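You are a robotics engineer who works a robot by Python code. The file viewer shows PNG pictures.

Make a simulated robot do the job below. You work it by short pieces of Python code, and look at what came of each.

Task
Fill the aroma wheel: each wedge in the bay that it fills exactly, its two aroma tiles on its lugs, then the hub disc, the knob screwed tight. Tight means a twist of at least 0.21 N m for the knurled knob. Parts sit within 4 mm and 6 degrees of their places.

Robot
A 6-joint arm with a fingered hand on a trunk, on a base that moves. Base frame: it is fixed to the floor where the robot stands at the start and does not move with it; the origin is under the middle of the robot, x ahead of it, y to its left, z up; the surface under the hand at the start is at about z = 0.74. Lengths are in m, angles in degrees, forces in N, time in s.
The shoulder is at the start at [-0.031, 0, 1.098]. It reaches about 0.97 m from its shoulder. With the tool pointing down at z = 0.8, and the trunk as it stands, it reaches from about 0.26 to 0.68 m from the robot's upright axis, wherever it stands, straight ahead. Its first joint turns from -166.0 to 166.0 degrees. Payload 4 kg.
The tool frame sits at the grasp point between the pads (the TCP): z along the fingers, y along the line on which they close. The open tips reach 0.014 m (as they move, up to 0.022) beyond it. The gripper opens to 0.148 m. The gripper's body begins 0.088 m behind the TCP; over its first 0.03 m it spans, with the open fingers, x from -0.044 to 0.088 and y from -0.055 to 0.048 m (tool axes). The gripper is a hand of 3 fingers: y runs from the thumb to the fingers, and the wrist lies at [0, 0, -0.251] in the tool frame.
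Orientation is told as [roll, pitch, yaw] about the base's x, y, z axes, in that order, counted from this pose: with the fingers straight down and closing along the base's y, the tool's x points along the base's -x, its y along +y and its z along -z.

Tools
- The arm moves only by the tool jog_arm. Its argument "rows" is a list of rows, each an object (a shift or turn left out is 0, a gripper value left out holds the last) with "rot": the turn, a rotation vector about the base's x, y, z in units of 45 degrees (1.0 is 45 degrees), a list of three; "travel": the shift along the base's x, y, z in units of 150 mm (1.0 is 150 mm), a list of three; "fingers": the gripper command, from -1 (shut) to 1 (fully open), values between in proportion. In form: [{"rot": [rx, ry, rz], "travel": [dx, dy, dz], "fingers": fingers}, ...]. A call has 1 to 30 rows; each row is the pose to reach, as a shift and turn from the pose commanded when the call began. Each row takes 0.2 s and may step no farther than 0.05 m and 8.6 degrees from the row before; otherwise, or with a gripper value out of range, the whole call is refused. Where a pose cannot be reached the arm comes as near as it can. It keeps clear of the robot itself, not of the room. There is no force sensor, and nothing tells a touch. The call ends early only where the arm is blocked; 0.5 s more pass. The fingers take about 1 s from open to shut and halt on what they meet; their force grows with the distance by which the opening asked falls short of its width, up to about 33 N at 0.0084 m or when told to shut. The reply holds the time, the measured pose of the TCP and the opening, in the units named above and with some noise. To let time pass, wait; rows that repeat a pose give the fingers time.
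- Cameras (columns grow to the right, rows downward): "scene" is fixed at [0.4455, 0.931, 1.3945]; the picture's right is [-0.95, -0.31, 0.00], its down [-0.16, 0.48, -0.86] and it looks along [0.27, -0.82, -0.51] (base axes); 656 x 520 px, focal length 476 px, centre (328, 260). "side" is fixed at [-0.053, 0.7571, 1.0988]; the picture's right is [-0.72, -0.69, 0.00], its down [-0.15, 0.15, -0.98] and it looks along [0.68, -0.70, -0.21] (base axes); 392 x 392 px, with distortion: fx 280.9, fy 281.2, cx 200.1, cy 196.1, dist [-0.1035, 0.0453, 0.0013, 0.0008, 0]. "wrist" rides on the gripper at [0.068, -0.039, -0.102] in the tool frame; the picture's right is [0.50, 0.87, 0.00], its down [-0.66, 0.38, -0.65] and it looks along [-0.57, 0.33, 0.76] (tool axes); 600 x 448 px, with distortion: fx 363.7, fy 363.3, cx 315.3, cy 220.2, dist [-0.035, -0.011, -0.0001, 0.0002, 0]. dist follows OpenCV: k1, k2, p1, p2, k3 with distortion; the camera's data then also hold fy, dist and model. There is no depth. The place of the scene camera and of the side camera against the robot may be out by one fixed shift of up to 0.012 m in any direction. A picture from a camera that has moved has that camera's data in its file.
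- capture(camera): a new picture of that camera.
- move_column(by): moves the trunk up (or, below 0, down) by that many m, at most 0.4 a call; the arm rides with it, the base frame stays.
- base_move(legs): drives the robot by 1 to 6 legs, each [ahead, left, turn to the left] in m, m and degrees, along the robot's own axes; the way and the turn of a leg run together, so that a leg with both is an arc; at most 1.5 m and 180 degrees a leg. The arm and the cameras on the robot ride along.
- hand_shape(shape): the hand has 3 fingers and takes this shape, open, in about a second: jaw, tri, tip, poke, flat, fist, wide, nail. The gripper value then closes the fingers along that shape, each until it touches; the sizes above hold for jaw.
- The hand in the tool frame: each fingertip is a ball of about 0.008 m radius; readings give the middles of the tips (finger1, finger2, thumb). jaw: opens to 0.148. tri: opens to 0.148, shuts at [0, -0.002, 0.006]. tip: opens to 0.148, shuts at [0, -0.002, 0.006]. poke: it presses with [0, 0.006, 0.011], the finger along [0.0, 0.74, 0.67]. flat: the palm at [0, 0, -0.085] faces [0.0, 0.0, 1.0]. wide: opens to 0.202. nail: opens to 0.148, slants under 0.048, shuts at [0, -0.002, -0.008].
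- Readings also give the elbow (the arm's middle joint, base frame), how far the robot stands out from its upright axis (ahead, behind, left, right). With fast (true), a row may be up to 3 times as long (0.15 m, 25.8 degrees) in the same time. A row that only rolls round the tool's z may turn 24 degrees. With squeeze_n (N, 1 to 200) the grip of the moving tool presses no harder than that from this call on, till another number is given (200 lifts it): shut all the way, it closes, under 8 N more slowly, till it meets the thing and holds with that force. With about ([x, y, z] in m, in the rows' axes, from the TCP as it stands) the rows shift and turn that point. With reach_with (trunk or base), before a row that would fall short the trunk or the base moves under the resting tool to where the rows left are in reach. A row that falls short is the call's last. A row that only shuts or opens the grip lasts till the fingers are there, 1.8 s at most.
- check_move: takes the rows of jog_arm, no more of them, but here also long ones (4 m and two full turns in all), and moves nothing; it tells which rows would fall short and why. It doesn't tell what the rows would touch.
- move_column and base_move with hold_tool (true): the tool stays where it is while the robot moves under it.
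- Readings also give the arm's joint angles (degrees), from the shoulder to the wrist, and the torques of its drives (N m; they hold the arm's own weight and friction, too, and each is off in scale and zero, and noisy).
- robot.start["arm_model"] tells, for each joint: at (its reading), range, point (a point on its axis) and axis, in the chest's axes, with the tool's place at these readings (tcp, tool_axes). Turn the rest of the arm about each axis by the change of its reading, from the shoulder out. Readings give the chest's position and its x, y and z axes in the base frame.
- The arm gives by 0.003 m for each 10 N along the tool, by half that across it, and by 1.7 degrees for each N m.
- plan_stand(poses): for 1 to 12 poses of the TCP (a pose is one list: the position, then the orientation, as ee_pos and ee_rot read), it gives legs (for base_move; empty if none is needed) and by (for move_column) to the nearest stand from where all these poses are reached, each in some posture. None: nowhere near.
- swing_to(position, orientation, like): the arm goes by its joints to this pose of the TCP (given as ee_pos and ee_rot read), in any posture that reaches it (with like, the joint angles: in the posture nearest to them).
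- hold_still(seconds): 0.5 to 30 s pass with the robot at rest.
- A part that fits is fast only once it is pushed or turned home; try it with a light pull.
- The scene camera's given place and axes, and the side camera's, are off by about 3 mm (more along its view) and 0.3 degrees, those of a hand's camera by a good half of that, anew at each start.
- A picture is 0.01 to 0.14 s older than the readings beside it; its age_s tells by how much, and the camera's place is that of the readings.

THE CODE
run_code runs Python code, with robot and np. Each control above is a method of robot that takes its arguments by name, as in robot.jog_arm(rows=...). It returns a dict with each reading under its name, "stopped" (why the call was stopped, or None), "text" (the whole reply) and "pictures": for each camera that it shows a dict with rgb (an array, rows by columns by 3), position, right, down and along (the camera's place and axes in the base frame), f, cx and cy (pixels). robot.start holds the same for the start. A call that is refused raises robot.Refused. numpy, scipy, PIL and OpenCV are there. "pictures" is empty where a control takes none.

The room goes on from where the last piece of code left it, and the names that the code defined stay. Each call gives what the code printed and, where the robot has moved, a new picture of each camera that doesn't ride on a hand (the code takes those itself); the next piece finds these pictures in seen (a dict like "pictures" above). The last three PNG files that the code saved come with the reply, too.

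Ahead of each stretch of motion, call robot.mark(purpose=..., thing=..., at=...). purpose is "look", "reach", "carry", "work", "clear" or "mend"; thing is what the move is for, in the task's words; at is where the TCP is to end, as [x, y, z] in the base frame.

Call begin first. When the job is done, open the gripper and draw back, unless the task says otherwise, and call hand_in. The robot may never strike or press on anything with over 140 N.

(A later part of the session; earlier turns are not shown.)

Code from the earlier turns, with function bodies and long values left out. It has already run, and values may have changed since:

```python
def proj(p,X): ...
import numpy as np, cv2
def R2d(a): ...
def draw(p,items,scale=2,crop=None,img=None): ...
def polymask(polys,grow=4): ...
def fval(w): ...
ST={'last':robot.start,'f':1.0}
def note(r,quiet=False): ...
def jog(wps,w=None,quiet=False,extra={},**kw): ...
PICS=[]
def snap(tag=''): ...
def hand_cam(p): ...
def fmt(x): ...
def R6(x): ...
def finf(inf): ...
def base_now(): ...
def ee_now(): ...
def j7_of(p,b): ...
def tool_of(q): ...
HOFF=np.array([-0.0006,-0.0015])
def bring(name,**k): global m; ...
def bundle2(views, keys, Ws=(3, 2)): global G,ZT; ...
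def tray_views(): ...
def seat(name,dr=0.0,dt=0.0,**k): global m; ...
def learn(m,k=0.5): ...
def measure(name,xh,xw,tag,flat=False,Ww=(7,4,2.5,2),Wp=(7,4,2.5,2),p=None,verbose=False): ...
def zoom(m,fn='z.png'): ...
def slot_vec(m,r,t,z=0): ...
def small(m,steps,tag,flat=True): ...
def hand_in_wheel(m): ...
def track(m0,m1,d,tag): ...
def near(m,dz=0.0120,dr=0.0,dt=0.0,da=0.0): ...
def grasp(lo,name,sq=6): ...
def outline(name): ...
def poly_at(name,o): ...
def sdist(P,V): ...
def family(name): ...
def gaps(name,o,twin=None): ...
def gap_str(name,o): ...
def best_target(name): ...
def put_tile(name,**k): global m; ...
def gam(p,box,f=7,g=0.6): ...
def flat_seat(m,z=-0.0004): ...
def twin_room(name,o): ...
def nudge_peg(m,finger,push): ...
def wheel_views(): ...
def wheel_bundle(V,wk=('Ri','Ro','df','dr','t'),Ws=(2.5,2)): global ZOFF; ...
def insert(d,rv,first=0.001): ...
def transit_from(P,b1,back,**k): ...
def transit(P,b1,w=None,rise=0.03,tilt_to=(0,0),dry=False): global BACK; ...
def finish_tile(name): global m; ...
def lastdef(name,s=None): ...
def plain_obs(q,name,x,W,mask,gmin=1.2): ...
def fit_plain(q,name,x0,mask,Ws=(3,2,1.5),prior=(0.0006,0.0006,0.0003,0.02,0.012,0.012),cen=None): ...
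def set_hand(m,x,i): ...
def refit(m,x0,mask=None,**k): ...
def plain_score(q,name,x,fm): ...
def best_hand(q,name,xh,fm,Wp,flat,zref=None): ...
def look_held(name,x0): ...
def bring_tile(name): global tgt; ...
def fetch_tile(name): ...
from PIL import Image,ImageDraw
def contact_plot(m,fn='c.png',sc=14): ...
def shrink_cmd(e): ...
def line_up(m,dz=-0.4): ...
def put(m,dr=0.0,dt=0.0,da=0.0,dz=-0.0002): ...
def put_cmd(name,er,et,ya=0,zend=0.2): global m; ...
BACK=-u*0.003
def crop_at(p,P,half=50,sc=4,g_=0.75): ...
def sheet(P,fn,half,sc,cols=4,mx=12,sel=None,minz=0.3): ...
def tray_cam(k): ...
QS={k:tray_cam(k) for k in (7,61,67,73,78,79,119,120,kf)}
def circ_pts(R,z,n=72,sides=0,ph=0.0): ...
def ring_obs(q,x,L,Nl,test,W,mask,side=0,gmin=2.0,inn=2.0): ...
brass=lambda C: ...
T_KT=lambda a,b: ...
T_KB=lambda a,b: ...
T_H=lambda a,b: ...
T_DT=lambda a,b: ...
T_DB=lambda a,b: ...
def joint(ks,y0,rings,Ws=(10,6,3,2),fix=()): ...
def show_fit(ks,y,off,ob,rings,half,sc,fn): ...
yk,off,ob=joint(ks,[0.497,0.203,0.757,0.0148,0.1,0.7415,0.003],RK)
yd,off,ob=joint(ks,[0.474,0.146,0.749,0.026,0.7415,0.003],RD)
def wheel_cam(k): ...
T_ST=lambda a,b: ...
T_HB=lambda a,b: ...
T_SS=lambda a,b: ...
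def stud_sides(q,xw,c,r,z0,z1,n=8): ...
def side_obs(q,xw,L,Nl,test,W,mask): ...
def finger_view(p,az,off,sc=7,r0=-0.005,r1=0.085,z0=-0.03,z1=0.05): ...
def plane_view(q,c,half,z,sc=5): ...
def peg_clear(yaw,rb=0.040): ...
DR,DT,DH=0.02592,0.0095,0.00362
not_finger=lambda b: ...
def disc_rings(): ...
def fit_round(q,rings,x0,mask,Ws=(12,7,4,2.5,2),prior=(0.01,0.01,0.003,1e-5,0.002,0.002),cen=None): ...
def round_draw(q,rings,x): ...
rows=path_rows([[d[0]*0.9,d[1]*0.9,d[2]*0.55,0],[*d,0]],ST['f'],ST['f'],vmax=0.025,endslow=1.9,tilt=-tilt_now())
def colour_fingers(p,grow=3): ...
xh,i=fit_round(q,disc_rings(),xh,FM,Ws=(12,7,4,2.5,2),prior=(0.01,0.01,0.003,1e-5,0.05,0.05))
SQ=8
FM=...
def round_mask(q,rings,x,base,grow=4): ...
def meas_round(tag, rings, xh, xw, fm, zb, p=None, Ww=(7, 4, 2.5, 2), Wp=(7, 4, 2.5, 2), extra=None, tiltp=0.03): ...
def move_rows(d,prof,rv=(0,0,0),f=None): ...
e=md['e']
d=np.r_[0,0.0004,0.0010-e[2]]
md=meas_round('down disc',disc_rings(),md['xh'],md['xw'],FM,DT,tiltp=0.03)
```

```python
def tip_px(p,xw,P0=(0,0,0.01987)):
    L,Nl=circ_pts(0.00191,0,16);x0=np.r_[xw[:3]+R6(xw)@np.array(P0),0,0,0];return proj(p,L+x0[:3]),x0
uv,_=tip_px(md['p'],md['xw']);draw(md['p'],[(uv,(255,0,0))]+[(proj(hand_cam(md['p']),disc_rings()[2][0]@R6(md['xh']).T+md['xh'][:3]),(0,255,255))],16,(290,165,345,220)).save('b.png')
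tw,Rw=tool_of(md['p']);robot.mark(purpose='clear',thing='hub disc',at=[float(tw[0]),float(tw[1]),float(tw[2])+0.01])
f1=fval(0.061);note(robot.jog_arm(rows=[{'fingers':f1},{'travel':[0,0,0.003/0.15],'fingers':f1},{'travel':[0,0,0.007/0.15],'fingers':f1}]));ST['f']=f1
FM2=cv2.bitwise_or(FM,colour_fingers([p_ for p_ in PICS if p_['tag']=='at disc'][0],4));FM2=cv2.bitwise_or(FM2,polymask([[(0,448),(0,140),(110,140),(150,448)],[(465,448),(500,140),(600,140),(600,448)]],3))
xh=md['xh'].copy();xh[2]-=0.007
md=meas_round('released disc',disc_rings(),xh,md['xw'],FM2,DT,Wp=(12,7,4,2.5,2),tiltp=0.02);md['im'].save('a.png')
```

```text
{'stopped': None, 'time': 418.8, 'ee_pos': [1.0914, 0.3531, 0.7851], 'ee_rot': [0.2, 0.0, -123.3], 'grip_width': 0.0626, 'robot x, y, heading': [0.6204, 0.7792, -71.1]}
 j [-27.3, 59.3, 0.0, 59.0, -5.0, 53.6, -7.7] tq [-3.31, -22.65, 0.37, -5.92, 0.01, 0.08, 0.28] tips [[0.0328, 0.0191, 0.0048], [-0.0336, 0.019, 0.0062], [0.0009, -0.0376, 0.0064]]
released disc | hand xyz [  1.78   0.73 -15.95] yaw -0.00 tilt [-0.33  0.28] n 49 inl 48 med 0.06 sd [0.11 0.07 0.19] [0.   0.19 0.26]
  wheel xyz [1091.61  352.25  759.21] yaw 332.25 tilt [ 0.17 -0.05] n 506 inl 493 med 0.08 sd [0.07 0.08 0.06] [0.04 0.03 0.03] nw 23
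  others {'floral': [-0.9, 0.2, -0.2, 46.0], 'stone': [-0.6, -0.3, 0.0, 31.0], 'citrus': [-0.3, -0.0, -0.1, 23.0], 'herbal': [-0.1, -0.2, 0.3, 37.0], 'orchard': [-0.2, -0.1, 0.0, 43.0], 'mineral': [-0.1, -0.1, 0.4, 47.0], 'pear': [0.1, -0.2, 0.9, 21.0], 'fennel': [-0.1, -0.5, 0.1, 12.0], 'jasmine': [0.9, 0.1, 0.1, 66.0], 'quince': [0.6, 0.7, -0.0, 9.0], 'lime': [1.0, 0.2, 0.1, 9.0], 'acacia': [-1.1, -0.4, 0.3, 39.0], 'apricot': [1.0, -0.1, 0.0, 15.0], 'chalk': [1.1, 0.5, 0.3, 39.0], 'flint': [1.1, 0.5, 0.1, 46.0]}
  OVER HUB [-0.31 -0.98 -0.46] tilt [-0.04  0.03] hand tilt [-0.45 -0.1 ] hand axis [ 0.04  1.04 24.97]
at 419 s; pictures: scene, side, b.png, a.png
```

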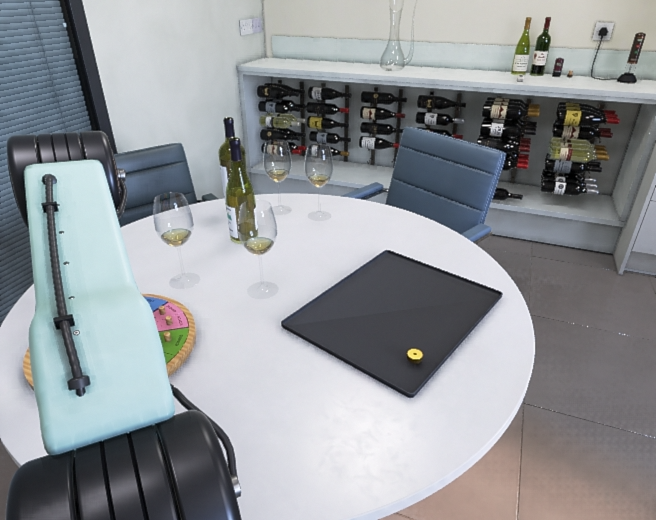

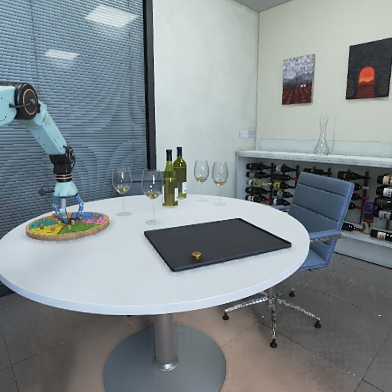

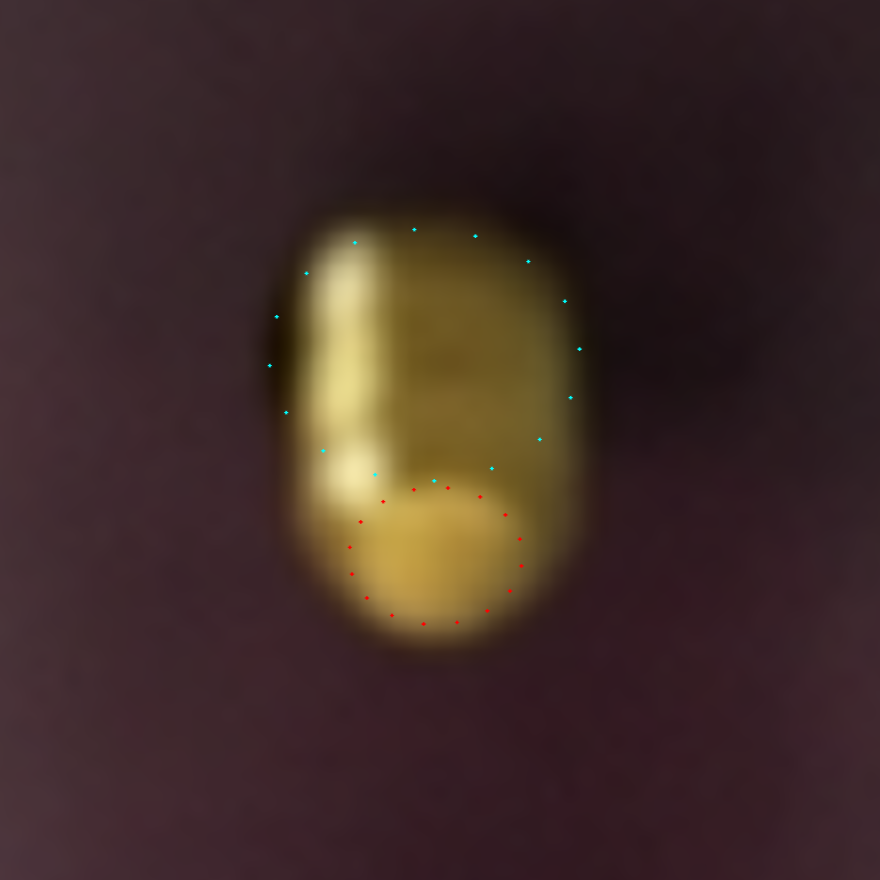

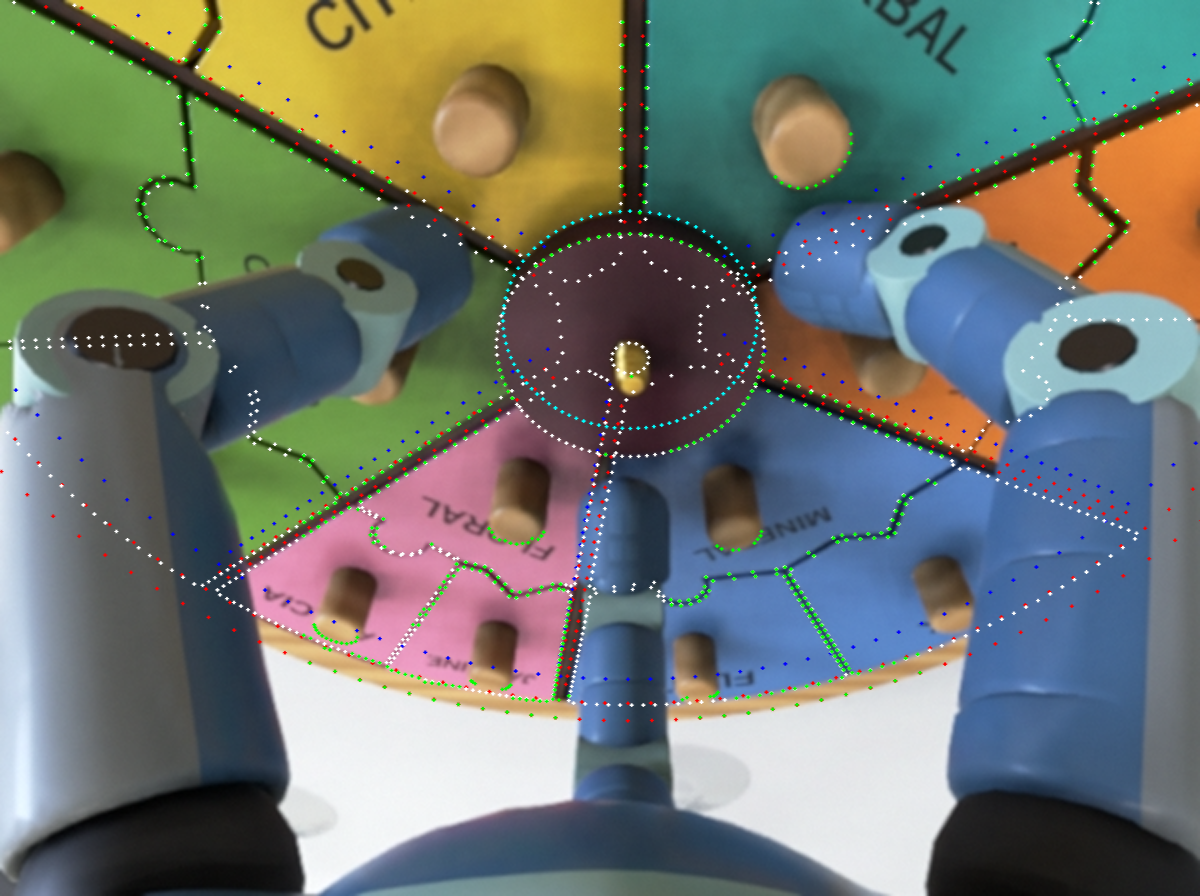

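```python
KA,KH,KT,KB=0.01448,0.0033,0.0118,0.0161
def knob_rings(): return [(*circ_pts(KA,0,48,12),T_KT,0,1.0,2.0),(*circ_pts(KA,-KT,48,12),T_KB,1,0.5,2.0),(*circ_pts(KH,0,16),T_H,0,0.5,1.5)]
XD=md['xw'].copy()
robot.mark(purpose='reach',thing='knurled knob',at=[float(yk[0]),float(yk[1]),0.762])
transit(np.r_[yk[:2],0.822,-63.5],base_now(),w=0.043,rise=0.037)
p=snap('hover knob');Image.fromarray(p['rgb']).resize((1200,896),Image.BICUBIC).save('a.png');NOM=np.zeros((448,600),np.uint8)
x,i=fit_round(p,knob_rings(),np.r_[yk[:3],yk[4],0,0],NOM,Ws=(20,12,7,4,2.5,2),prior=(0.01,0.01,0.003,0.3,0.002,0.002));print(fmt(x),finf(i));tw,Rw=tool_of(p);print(tw)
uv=proj(p,x[None,:3])[0].astype(int);draw(p,round_draw(p,knob_rings(),x)+[(i['E'],(0,255,0))],10,(uv[0]-50,uv[1]-55,uv[0]+50,uv[1]+45)).save('b.png')
```

```text
transit d [-0.594 -0.148  0.037] turn 60 j7 -124 bow 0.00 glass 0.113 arc [1 1]
{'stopped': None, 'time': 422.7, 'ee_pos': [0.4961, 0.2059, 0.8218], 'ee_rot': [0.1, 0.0, -63.8], 'grip_width': 0.0415, 'robot x, y, heading': [0.6204, 0.7791, -71.1]}
 j [30.0, 48.7, 0.0, 75.1, 5.9, 48.7, -130.8] tq [0.07, -21.65, 0.2, -5.7, -0.2, -0.09, 0.33] tips [[0.0247, 0.0144, 0.0062], [-0.0263, 0.0143, 0.005], [0.0004, -0.0303, 0.0062]]
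xyz [495.41 204.95 754.56] yaw -6.24 tilt [ 0.01 -0.01] n 80 inl 76 med 0.20 sd [0.13 0.09 0.32] [0.73 0.11 0.11]
[0.49584161 0.20684433 0.82227215]
at 423 s; pictures: scene, side, a.png, b.png
```

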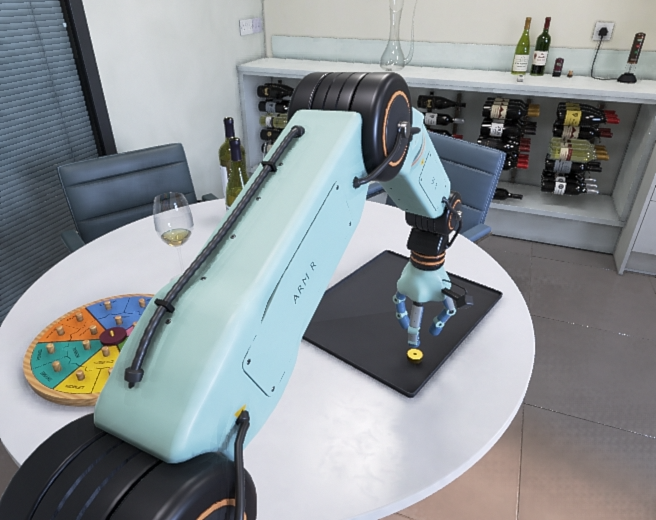

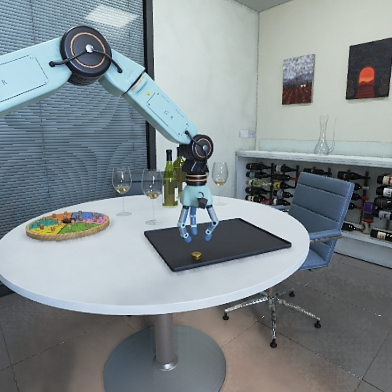

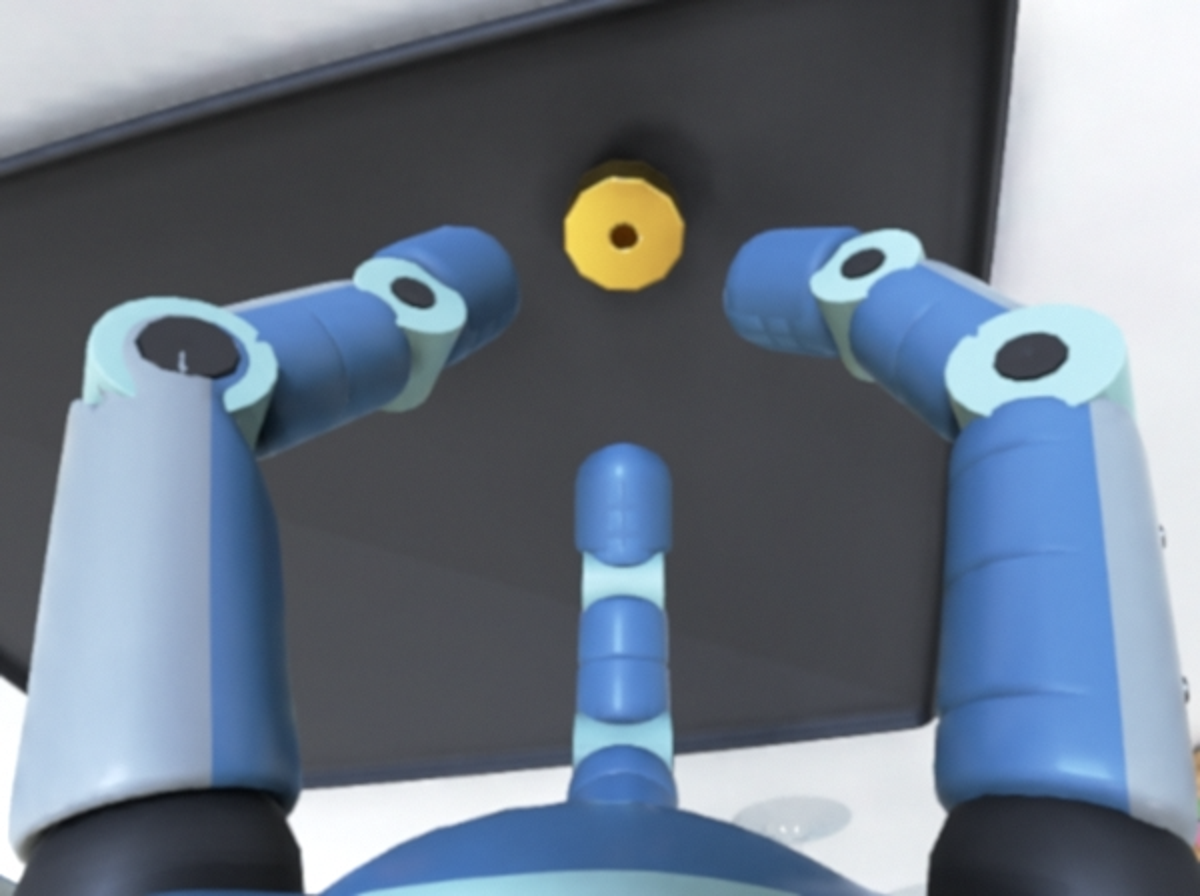

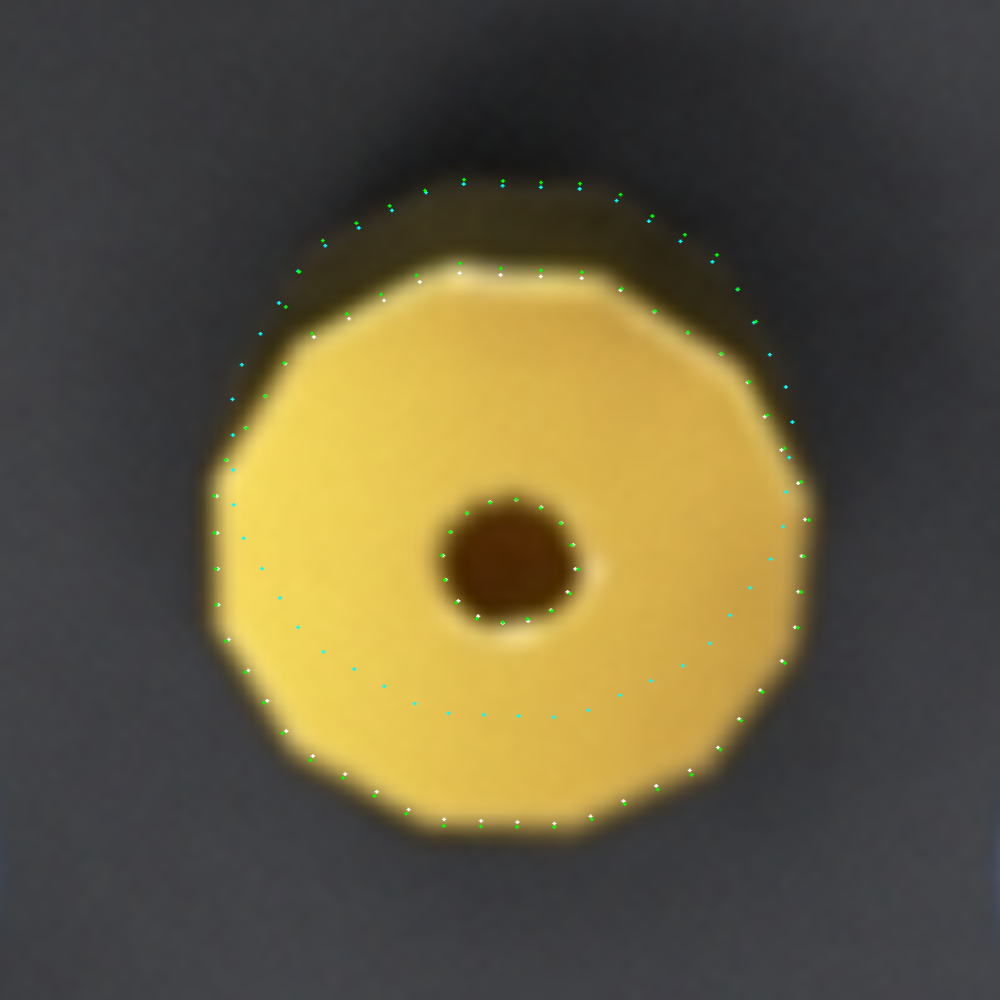

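```python
def centre_px(q,mask,x0):
    x,i=fit_round(q,knob_rings()[:1],x0,mask,Ws=(12,7,4,2.5,2),prior=(0.01,0.01,0.01,0.3,0.002,0.002))
    L,Nl=circ_pts(KH,0,24);I,E,m_,con=ring_obs(q,x,L,Nl,T_H,2.5,mask,inn=1.5)
    return x,i,len(I)
ka=[k for k,p_ in enumerate(PICS) if p_['tag']=='at disc'][0];pa=PICS[ka];xa,ia=fit_round(pa,disc_rings(),np.r_[yd[:3],0,0,0],NOM,Ws=(20,12,7,4,2.5,2));print(fmt(xa))
qa=dict(pa);qa['position']=pa['position']+(yd[:3]-xa[:3]);qa['fm']=NOM;QS[ka]=qa
A=[];B=[]
for k in (7,61,73,78,119,ka):
    x_,i_,nh=centre_px(QS[k],QS[k]['fm'],np.r_[yk[:3],yk[4],0,0]);c=QS[k]['position'];d=x_[:3]-c;d/=np.linalg.norm(d);M=np.eye(3)-np.outer(d,d);A.append(M);B.append(M@c);print(k,fmt(x_),finf(i_)[:24],np.round(d,2))
X=np.linalg.lstsq(np.vstack(A),np.concatenate(B),rcond=None)[0];print(X*1000,[np.round(np.linalg.norm(a@X-b)*1000,2) for a,b in zip(A,B)])
c=p['position'];d=x[:3]-c;print('this view at that height',c+d*(X[2]-c[2])/d[2],ST['last']['ee_pos'])
```

```text
xyz [473.68 148.64 749.81] yaw -0.00 tilt [ 0.04 -0.05]
7 xyz [494.52 205.76 753.45] yaw -6.18 tilt [0.01 2.59] n 48 inl 48 med 0.08 sd  [-0.44  0.24 -0.86]
61 xyz [497.62 203.   758.33] yaw -5.34 tilt [0.8  0.71] n 48 inl 48 med 0.06 sd  [-0.54  0.73 -0.41]
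73 xyz [498.35 204.87 758.49] yaw -8.23 tilt [0.06 0.11] n 31 inl 31 med 0.10 sd  [-0.85 -0.16 -0.51]
78 xyz [499.58 207.06 753.06] yaw -6.68 tilt [ 0.03 -1.42] n 45 inl 45 med 0.09 sd  [ 0.52  0.42 -0.74]
119 xyz [502.15 193.4  764.64] yaw -4.70 tilt [0.01 0.02] n 23 inl 23 med 0.07 sd  [-0.37  0.79 -0.49]
135 xyz [496.62 204.79 757.21] yaw -6.74 tilt [ 0.01 -0.01] n 25 inl 25 med 0.11 sd  [-0.25 -0.   -0.97]
[496.61174807 204.65741918 757.44639301] [np.float64(0.06), np.float64(0.18), np.float64(0.1), np.float64(0.11), np.float64(0.23), np.float64(0.15)]
this view at that height [0.49430872 0.20572229 0.75744639] [0.4961, 0.2059, 0.8218]
at 423 s; pictures: none, as the robot has not moved
```

```python
for n in ['snap','note','tool_of','hand_cam','to_world','path_rows','jog','transit','move_rows','shrink_cmd','tilt_now','ee_now','fit_round','round_draw','round_mask','meas_round','knob_rings','disc_rings','colour_fingers','fval','j7_of','arm_az']:
    try:
        print(lastdef(n))
    except Exception as e:
        print(n,'ERR',e)
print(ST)
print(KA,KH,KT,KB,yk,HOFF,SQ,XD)
```

```text
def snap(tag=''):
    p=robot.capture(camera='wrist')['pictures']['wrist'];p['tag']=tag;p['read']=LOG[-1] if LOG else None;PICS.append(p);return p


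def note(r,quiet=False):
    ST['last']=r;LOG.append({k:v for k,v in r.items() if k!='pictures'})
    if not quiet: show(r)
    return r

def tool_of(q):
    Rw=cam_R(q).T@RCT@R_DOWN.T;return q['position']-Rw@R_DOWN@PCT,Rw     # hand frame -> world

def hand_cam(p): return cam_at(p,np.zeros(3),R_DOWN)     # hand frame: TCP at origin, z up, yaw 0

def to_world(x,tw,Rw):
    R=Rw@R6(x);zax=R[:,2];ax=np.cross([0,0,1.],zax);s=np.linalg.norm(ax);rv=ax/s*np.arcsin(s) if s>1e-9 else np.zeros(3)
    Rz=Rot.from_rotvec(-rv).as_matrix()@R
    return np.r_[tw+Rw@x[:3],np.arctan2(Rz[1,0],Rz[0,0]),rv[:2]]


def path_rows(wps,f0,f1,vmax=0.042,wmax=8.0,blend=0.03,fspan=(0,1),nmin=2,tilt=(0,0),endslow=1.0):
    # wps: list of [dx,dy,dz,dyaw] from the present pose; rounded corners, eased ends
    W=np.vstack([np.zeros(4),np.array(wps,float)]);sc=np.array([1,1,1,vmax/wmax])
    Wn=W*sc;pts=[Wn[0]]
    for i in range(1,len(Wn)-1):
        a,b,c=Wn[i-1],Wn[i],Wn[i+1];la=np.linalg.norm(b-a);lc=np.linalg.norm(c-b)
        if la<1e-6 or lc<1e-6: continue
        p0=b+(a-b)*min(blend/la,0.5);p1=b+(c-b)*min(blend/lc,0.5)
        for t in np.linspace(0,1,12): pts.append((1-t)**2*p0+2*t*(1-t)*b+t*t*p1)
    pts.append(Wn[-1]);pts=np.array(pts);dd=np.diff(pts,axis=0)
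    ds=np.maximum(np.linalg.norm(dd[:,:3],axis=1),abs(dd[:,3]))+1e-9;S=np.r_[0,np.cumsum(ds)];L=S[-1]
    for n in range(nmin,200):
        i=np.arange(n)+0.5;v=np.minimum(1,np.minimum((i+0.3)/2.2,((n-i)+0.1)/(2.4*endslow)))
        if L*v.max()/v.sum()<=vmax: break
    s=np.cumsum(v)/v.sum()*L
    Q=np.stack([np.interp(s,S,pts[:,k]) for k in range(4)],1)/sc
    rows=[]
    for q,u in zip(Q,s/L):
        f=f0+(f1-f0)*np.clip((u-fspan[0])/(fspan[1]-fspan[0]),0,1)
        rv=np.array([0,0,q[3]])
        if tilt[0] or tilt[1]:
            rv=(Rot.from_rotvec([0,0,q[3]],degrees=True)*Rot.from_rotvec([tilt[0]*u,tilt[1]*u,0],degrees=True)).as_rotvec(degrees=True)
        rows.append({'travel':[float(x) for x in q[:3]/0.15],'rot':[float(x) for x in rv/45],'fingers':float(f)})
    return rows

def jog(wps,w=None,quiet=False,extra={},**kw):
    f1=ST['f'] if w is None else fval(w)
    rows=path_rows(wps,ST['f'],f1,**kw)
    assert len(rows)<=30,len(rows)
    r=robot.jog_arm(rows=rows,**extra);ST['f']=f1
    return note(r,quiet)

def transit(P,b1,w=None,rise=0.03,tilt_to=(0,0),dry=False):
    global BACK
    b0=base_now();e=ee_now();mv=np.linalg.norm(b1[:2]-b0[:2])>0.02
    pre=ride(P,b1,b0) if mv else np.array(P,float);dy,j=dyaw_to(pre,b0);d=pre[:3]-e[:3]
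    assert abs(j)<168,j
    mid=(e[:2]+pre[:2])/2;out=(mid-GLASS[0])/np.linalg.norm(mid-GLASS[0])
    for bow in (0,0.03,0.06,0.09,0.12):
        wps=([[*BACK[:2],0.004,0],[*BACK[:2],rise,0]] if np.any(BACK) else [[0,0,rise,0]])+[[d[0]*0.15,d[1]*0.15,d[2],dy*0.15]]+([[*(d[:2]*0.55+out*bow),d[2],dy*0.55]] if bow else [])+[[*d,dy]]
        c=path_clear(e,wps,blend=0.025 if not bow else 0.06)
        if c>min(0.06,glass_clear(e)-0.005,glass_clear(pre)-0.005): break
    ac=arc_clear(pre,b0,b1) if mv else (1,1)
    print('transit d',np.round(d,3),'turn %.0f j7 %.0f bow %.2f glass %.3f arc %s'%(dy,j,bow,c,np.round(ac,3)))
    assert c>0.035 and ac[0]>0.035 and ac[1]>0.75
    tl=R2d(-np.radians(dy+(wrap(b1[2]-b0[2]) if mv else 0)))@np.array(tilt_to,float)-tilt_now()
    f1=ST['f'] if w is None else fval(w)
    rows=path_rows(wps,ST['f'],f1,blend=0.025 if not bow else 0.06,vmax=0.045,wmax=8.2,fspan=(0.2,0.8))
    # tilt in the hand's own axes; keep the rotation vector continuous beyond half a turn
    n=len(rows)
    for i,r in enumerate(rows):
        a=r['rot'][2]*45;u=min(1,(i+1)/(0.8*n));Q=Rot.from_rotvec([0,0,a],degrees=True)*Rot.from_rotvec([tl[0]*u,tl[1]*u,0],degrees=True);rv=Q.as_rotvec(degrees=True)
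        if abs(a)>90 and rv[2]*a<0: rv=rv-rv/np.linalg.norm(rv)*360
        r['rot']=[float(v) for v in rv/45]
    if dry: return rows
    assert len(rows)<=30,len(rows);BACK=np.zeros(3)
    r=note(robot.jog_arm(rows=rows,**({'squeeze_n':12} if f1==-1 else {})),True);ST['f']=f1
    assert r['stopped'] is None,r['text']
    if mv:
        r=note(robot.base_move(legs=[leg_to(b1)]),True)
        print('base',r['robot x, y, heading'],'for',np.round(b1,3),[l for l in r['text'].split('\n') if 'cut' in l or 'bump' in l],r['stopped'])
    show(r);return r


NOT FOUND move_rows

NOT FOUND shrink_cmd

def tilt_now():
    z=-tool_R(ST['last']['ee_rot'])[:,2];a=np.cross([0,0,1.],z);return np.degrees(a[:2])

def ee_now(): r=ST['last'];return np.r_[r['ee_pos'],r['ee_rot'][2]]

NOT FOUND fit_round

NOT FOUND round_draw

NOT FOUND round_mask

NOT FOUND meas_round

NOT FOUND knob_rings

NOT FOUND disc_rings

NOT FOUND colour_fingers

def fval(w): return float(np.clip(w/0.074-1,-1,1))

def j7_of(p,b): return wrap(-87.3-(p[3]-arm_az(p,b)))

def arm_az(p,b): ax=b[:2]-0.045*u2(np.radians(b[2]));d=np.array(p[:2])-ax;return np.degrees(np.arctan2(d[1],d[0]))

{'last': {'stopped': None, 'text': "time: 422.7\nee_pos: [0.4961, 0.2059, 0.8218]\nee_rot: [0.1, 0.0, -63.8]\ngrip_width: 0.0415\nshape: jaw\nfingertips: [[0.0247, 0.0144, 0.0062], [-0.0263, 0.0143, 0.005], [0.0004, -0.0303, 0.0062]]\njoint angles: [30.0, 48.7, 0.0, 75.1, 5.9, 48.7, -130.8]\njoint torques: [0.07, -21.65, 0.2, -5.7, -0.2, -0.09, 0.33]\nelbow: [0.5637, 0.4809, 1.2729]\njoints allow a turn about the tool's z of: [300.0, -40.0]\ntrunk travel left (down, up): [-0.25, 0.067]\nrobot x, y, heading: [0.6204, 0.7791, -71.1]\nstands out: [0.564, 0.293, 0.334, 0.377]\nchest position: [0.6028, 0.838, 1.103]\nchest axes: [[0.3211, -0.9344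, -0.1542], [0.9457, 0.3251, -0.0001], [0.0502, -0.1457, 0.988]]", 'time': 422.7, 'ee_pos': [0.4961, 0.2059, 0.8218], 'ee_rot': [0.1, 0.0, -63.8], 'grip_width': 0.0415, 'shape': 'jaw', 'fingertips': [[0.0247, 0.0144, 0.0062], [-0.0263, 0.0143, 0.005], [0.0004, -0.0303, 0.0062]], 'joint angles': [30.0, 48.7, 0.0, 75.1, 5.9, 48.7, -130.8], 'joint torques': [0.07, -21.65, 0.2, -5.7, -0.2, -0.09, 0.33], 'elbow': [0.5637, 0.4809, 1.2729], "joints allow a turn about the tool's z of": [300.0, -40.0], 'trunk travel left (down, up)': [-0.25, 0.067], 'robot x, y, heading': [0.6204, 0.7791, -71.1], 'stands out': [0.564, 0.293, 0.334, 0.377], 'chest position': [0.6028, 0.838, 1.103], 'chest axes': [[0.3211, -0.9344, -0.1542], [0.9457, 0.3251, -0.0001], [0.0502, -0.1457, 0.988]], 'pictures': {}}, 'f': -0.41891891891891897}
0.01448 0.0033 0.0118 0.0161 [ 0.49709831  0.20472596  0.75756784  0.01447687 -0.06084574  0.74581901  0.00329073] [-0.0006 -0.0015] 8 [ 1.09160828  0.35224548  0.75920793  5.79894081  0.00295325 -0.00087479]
at 423 s; pictures: none, as the robot has not moved
```

```python
import inspect
p=PICS[-1];print(p['tag']);tw,Rw=tool_of(p);print(tw,x)
rings=knob_rings()
xk=np.array(x,float).copy();xk[:3]=[0.49431,0.20572,0.75745]
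im=draw(p,round_draw(p,rings,xk),2);im.save('a.png')
uv=proj(p,xk[:3]);print(uv)
u,v=int(uv[0]),int(uv[1])
draw(p,[],6,(u-70,v-60,u+70,v+70)).save('b.png')
for e in (0.2,0.5,1,2): print(e,shrink_cmd(np.array([e,0])))
```

```text
hover knob
[0.49584161 0.20684433 0.82227215] [ 0.49541312  0.20495022  0.75456475 -0.10894943  0.00016293 -0.00023039]
[311.43982745 117.72900077]
0.2 [0.11 0.  ]
0.5 [0.275 0.   ]
1 [0.58 0.  ]
2 [1.58 0.  ]
at 423 s; pictures: a.png, b.png
```

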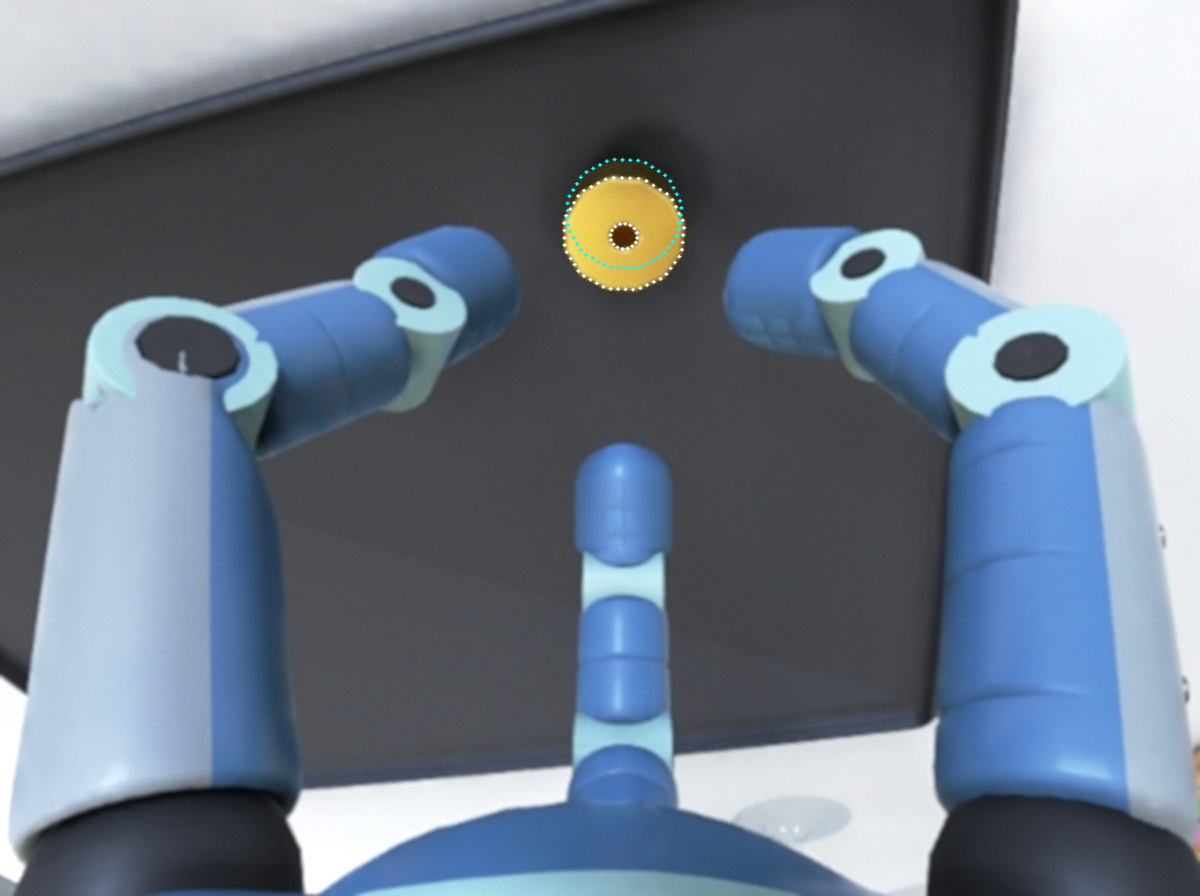

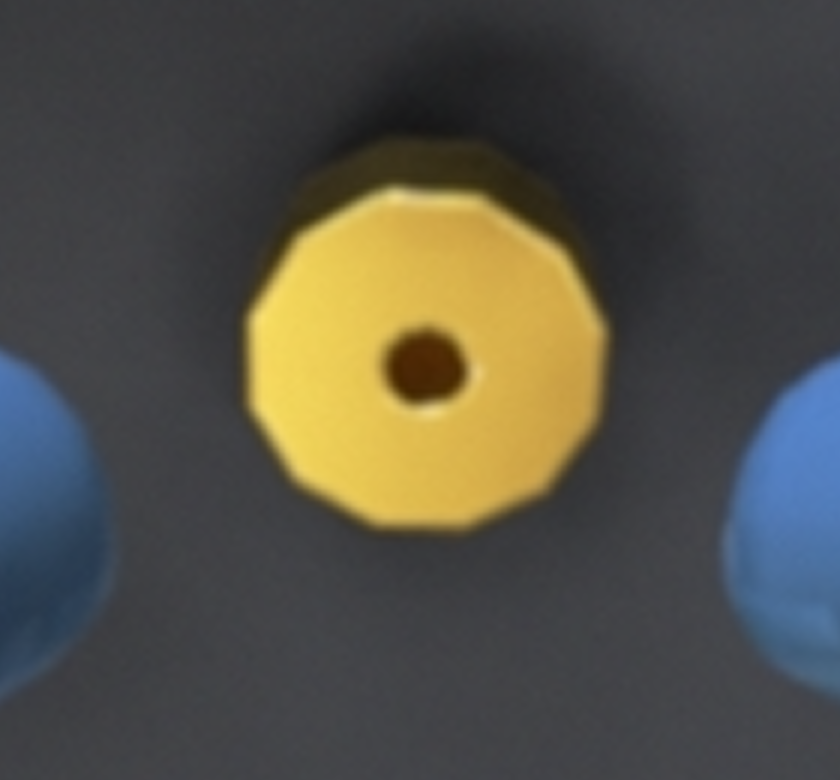

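```python
yaw=np.radians(-63.8-2.3)
kt=np.array([0.49431,0.20572,0.75745])
d=kt-np.r_[R2d(yaw)@HOFF,-0.0042]-tw;print(d)
robot.mark(purpose='reach',thing='knurled knob',at=[float(v) for v in (np.array(ee_now()[:3])+d)])
r=jog([[d[0],d[1],d[2]*0.5,-2.3],[d[0],d[1],d[2],-2.3]],vmax=0.02,endslow=1.3)
p=snap('at knob');q=hand_cam(p);tw,Rw=tool_of(p);print(tw)
fm=colour_fingers(p)
x0=np.r_[Rw.T@(kt-tw),np.radians(-6.5)-yaw,0,0];print(fmt(x0))
xh,ih=fit_round(q,knob_rings(),x0,fm,prior=(0.004,0.004,0.003,0.2,0.003,0.003));print(fmt(xh),finf(ih))
draw(p,round_draw(q,knob_rings(),xh)+[(ih['E'],(0,255,0))],2).save('a.png')
```

```text
[ 0.00008285 -0.00106517 -0.06062215]
{'stopped': None, 'time': 423.9, 'ee_pos': [0.4976, 0.2028, 0.7603], 'ee_rot': [0.0, -0.4, -65.8], 'grip_width': 0.0415, 'robot x, y, heading': [0.6204, 0.7791, -71.1]}
 j [29.4, 55.1, 0.0, 73.6, 6.6, 43.5, -129.1] tq [-0.03, -22.71, 0.16, -4.8, -0.09, -0.12, 0.28] tips [[0.0247, 0.0144, 0.0062], [-0.0263, 0.0143, 0.005], [0.0004, -0.0303, 0.0062]]
[0.49717392 0.20370783 0.7617847 ]
xyz [-3.03 -1.79 -4.32] yaw 59.60 tilt [0. 0.]
xyz [-0.74 -1.47 -6.65] yaw 59.69 tilt [0.77 0.06] n 84 inl 71 med 0.34 sd [0.14 0.09 0.22] [0.66 0.35 0.18]
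at 424 s; pictures: scene, side, a.png
```

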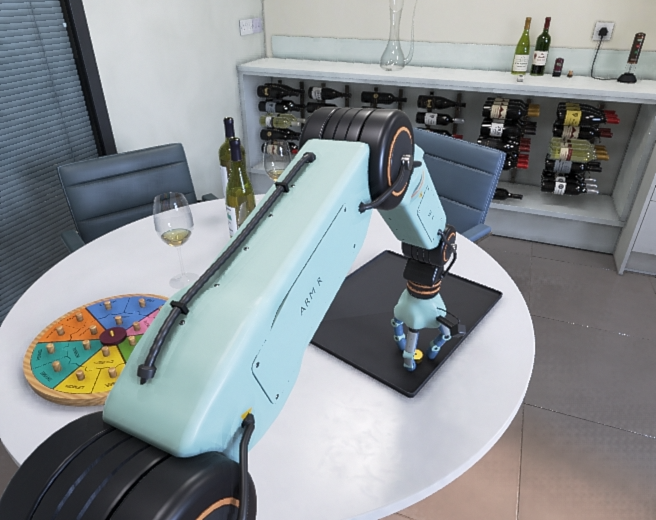

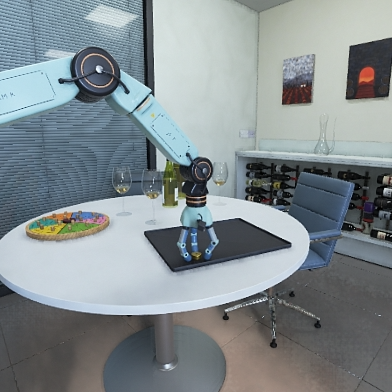

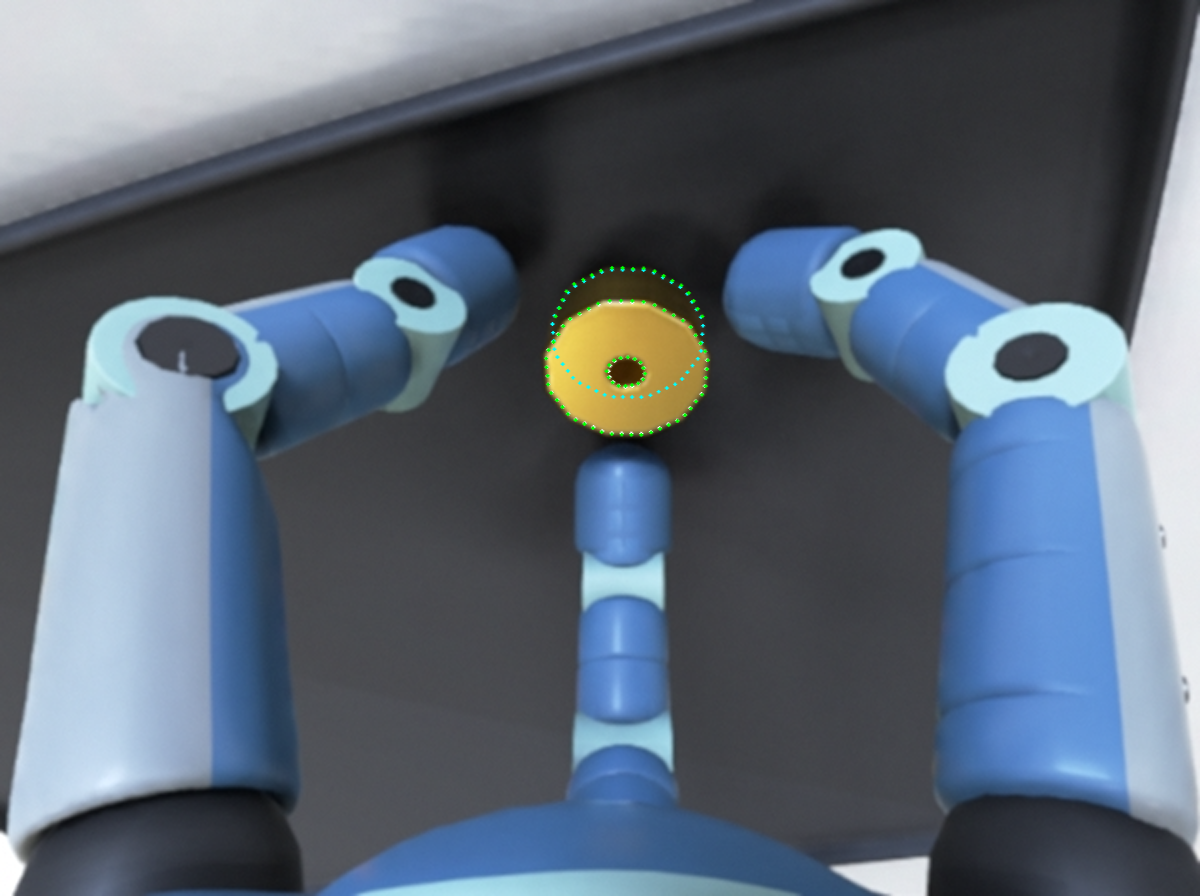

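```python
print(DR,DT)
pd=PICS[137];qd=hand_cam(pd);fmd=colour_fingers(pd)
xd,idd=fit_round(qd,disc_rings(),np.r_[-0.0006,-0.0015,-0.009,0,0,0],fmd,prior=(0.004,0.004,0.004,1e-5,0.03,0.03));print(fmt(xd),finf(idd),pd['read']['fingertips'],pd['read']['grip_width'])
draw(pd,round_draw(qd,disc_rings(),xd),2).save('a.png')
```

```text
0.02592 0.0095
xyz [ 0.4   0.56 -8.79] yaw 0.00 tilt [-0.01 -0.2 ] n 93 inl 92 med 0.10 sd [0.08 0.05 0.13] [0.   0.16 0.18] [[0.0268, 0.0162, 0.0048], [-0.0278, 0.0165, 0.005], [0.0005, -0.0293, 0.0056]] 0.0465
at 424 s; pictures: a.png
```

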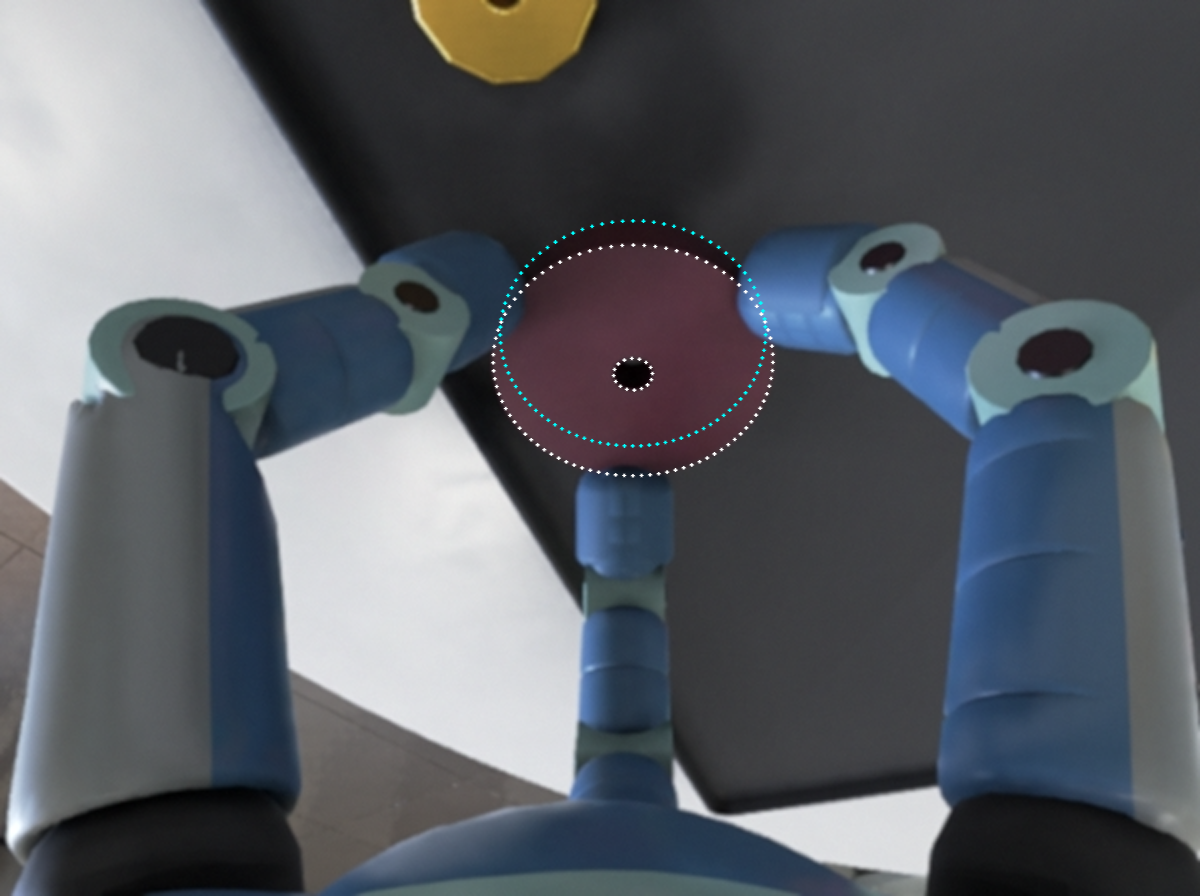

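```python
FM3=fm.copy();P_AT=p;XH_AT=xh.copy()
r=note(robot.jog_arm(rows=[{'fingers':-1}],squeeze_n=7));ST['f']=-1
p=snap('grasp knob');q=hand_cam(p);fm=colour_fingers(p)
xh,ih=fit_round(q,knob_rings(),xh,fm,prior=(0.004,0.004,0.003,0.2,0.03,0.03));print(fmt(xh),finf(ih))
draw(p,round_draw(q,knob_rings(),xh)+[(ih['E'],(0,255,0))],2).save('a.png')
draw(p,[],6,(240,100,390,240)).save('b.png')
```

```text
{'stopped': None, 'time': 425.1, 'ee_pos': [0.4977, 0.2029, 0.7603], 'ee_rot': [0.0, -0.4, -65.8], 'grip_width': 0.0229, 'robot x, y, heading': [0.6204, 0.7791, -71.1]}
 j [29.4, 55.0, 0.0, 73.7, 6.6, 43.5, -129.1] tq [0.06, -22.16, 0.35, -5.37, -0.14, -0.08, 0.28] tips [[0.0179, 0.0106, 0.0067], [-0.017, 0.0101, 0.0063], [-0.0003, -0.019, 0.0056]]
xyz [-0.49 -0.63 -4.59] yaw 58.27 tilt [0.68 0.03] n 54 inl 50 med 0.23 sd [0.15 0.11 0.25] [0.86 0.47 0.5 ]
at 425 s; pictures: scene, side, a.png, b.png
```

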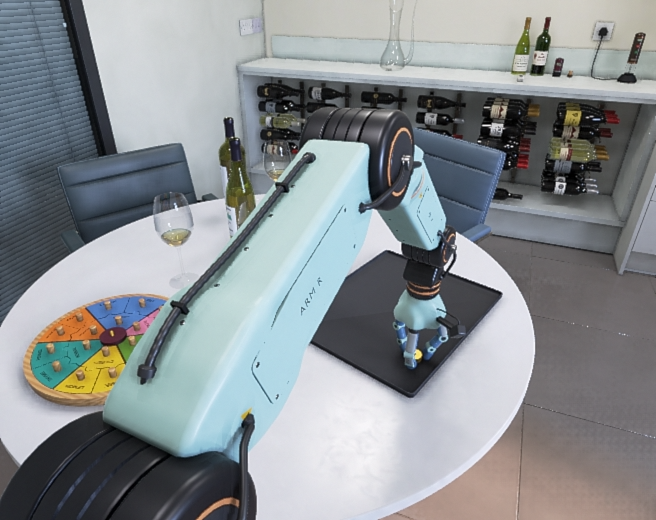

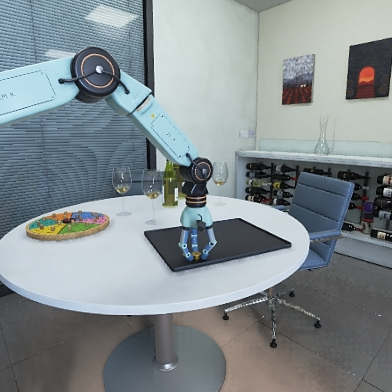

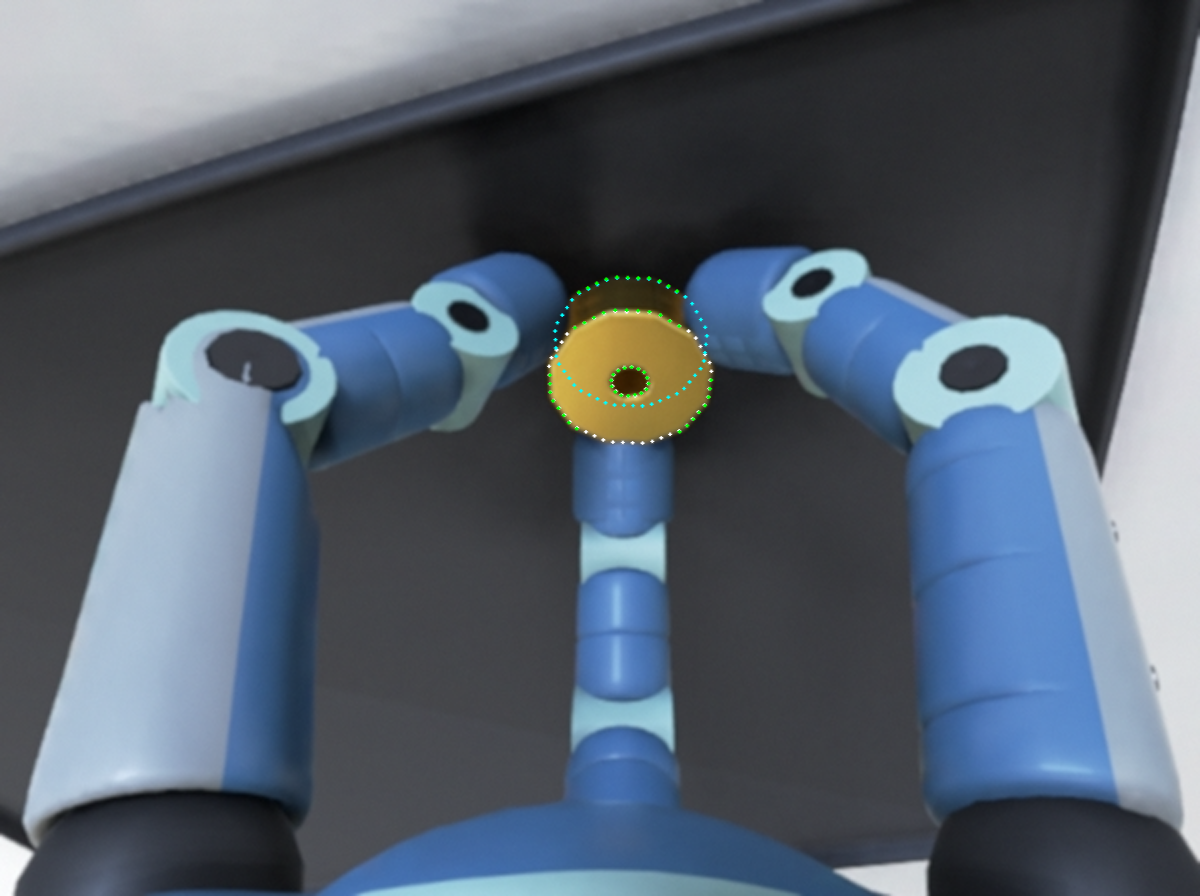

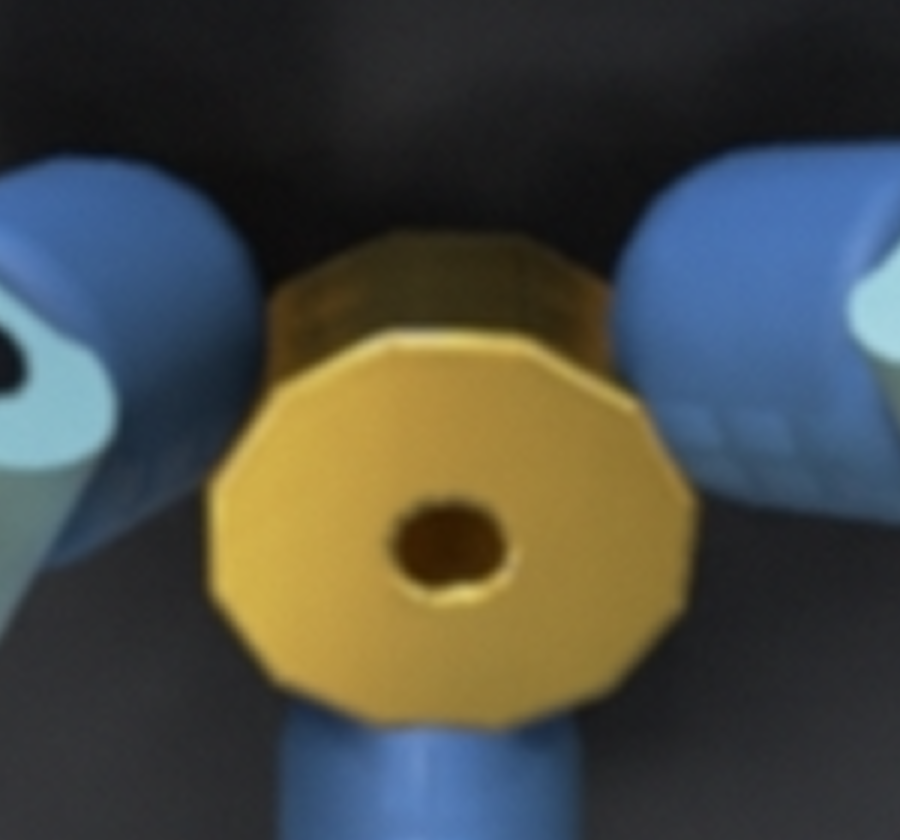

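```python
FMK=colour_fingers(p,2);XH=xh.copy()
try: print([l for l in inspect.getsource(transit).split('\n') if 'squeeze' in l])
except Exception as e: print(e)
yaw=33.7
P=np.r_[XD[:2]-R2d(np.radians(yaw))@xh[:2],0.826,yaw];print(P,j7_of(P,base_now()),BACK)
rows=transit(P,base_now(),rise=0.04,dry=True);print(len(rows))
print(robot.check_move(rows=rows)['text'])
```

```text
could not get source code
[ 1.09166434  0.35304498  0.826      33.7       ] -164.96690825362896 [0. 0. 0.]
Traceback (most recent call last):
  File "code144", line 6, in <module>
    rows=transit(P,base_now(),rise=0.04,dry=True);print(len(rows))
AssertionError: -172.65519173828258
at 425 s; pictures: none, as the robot has not moved
```

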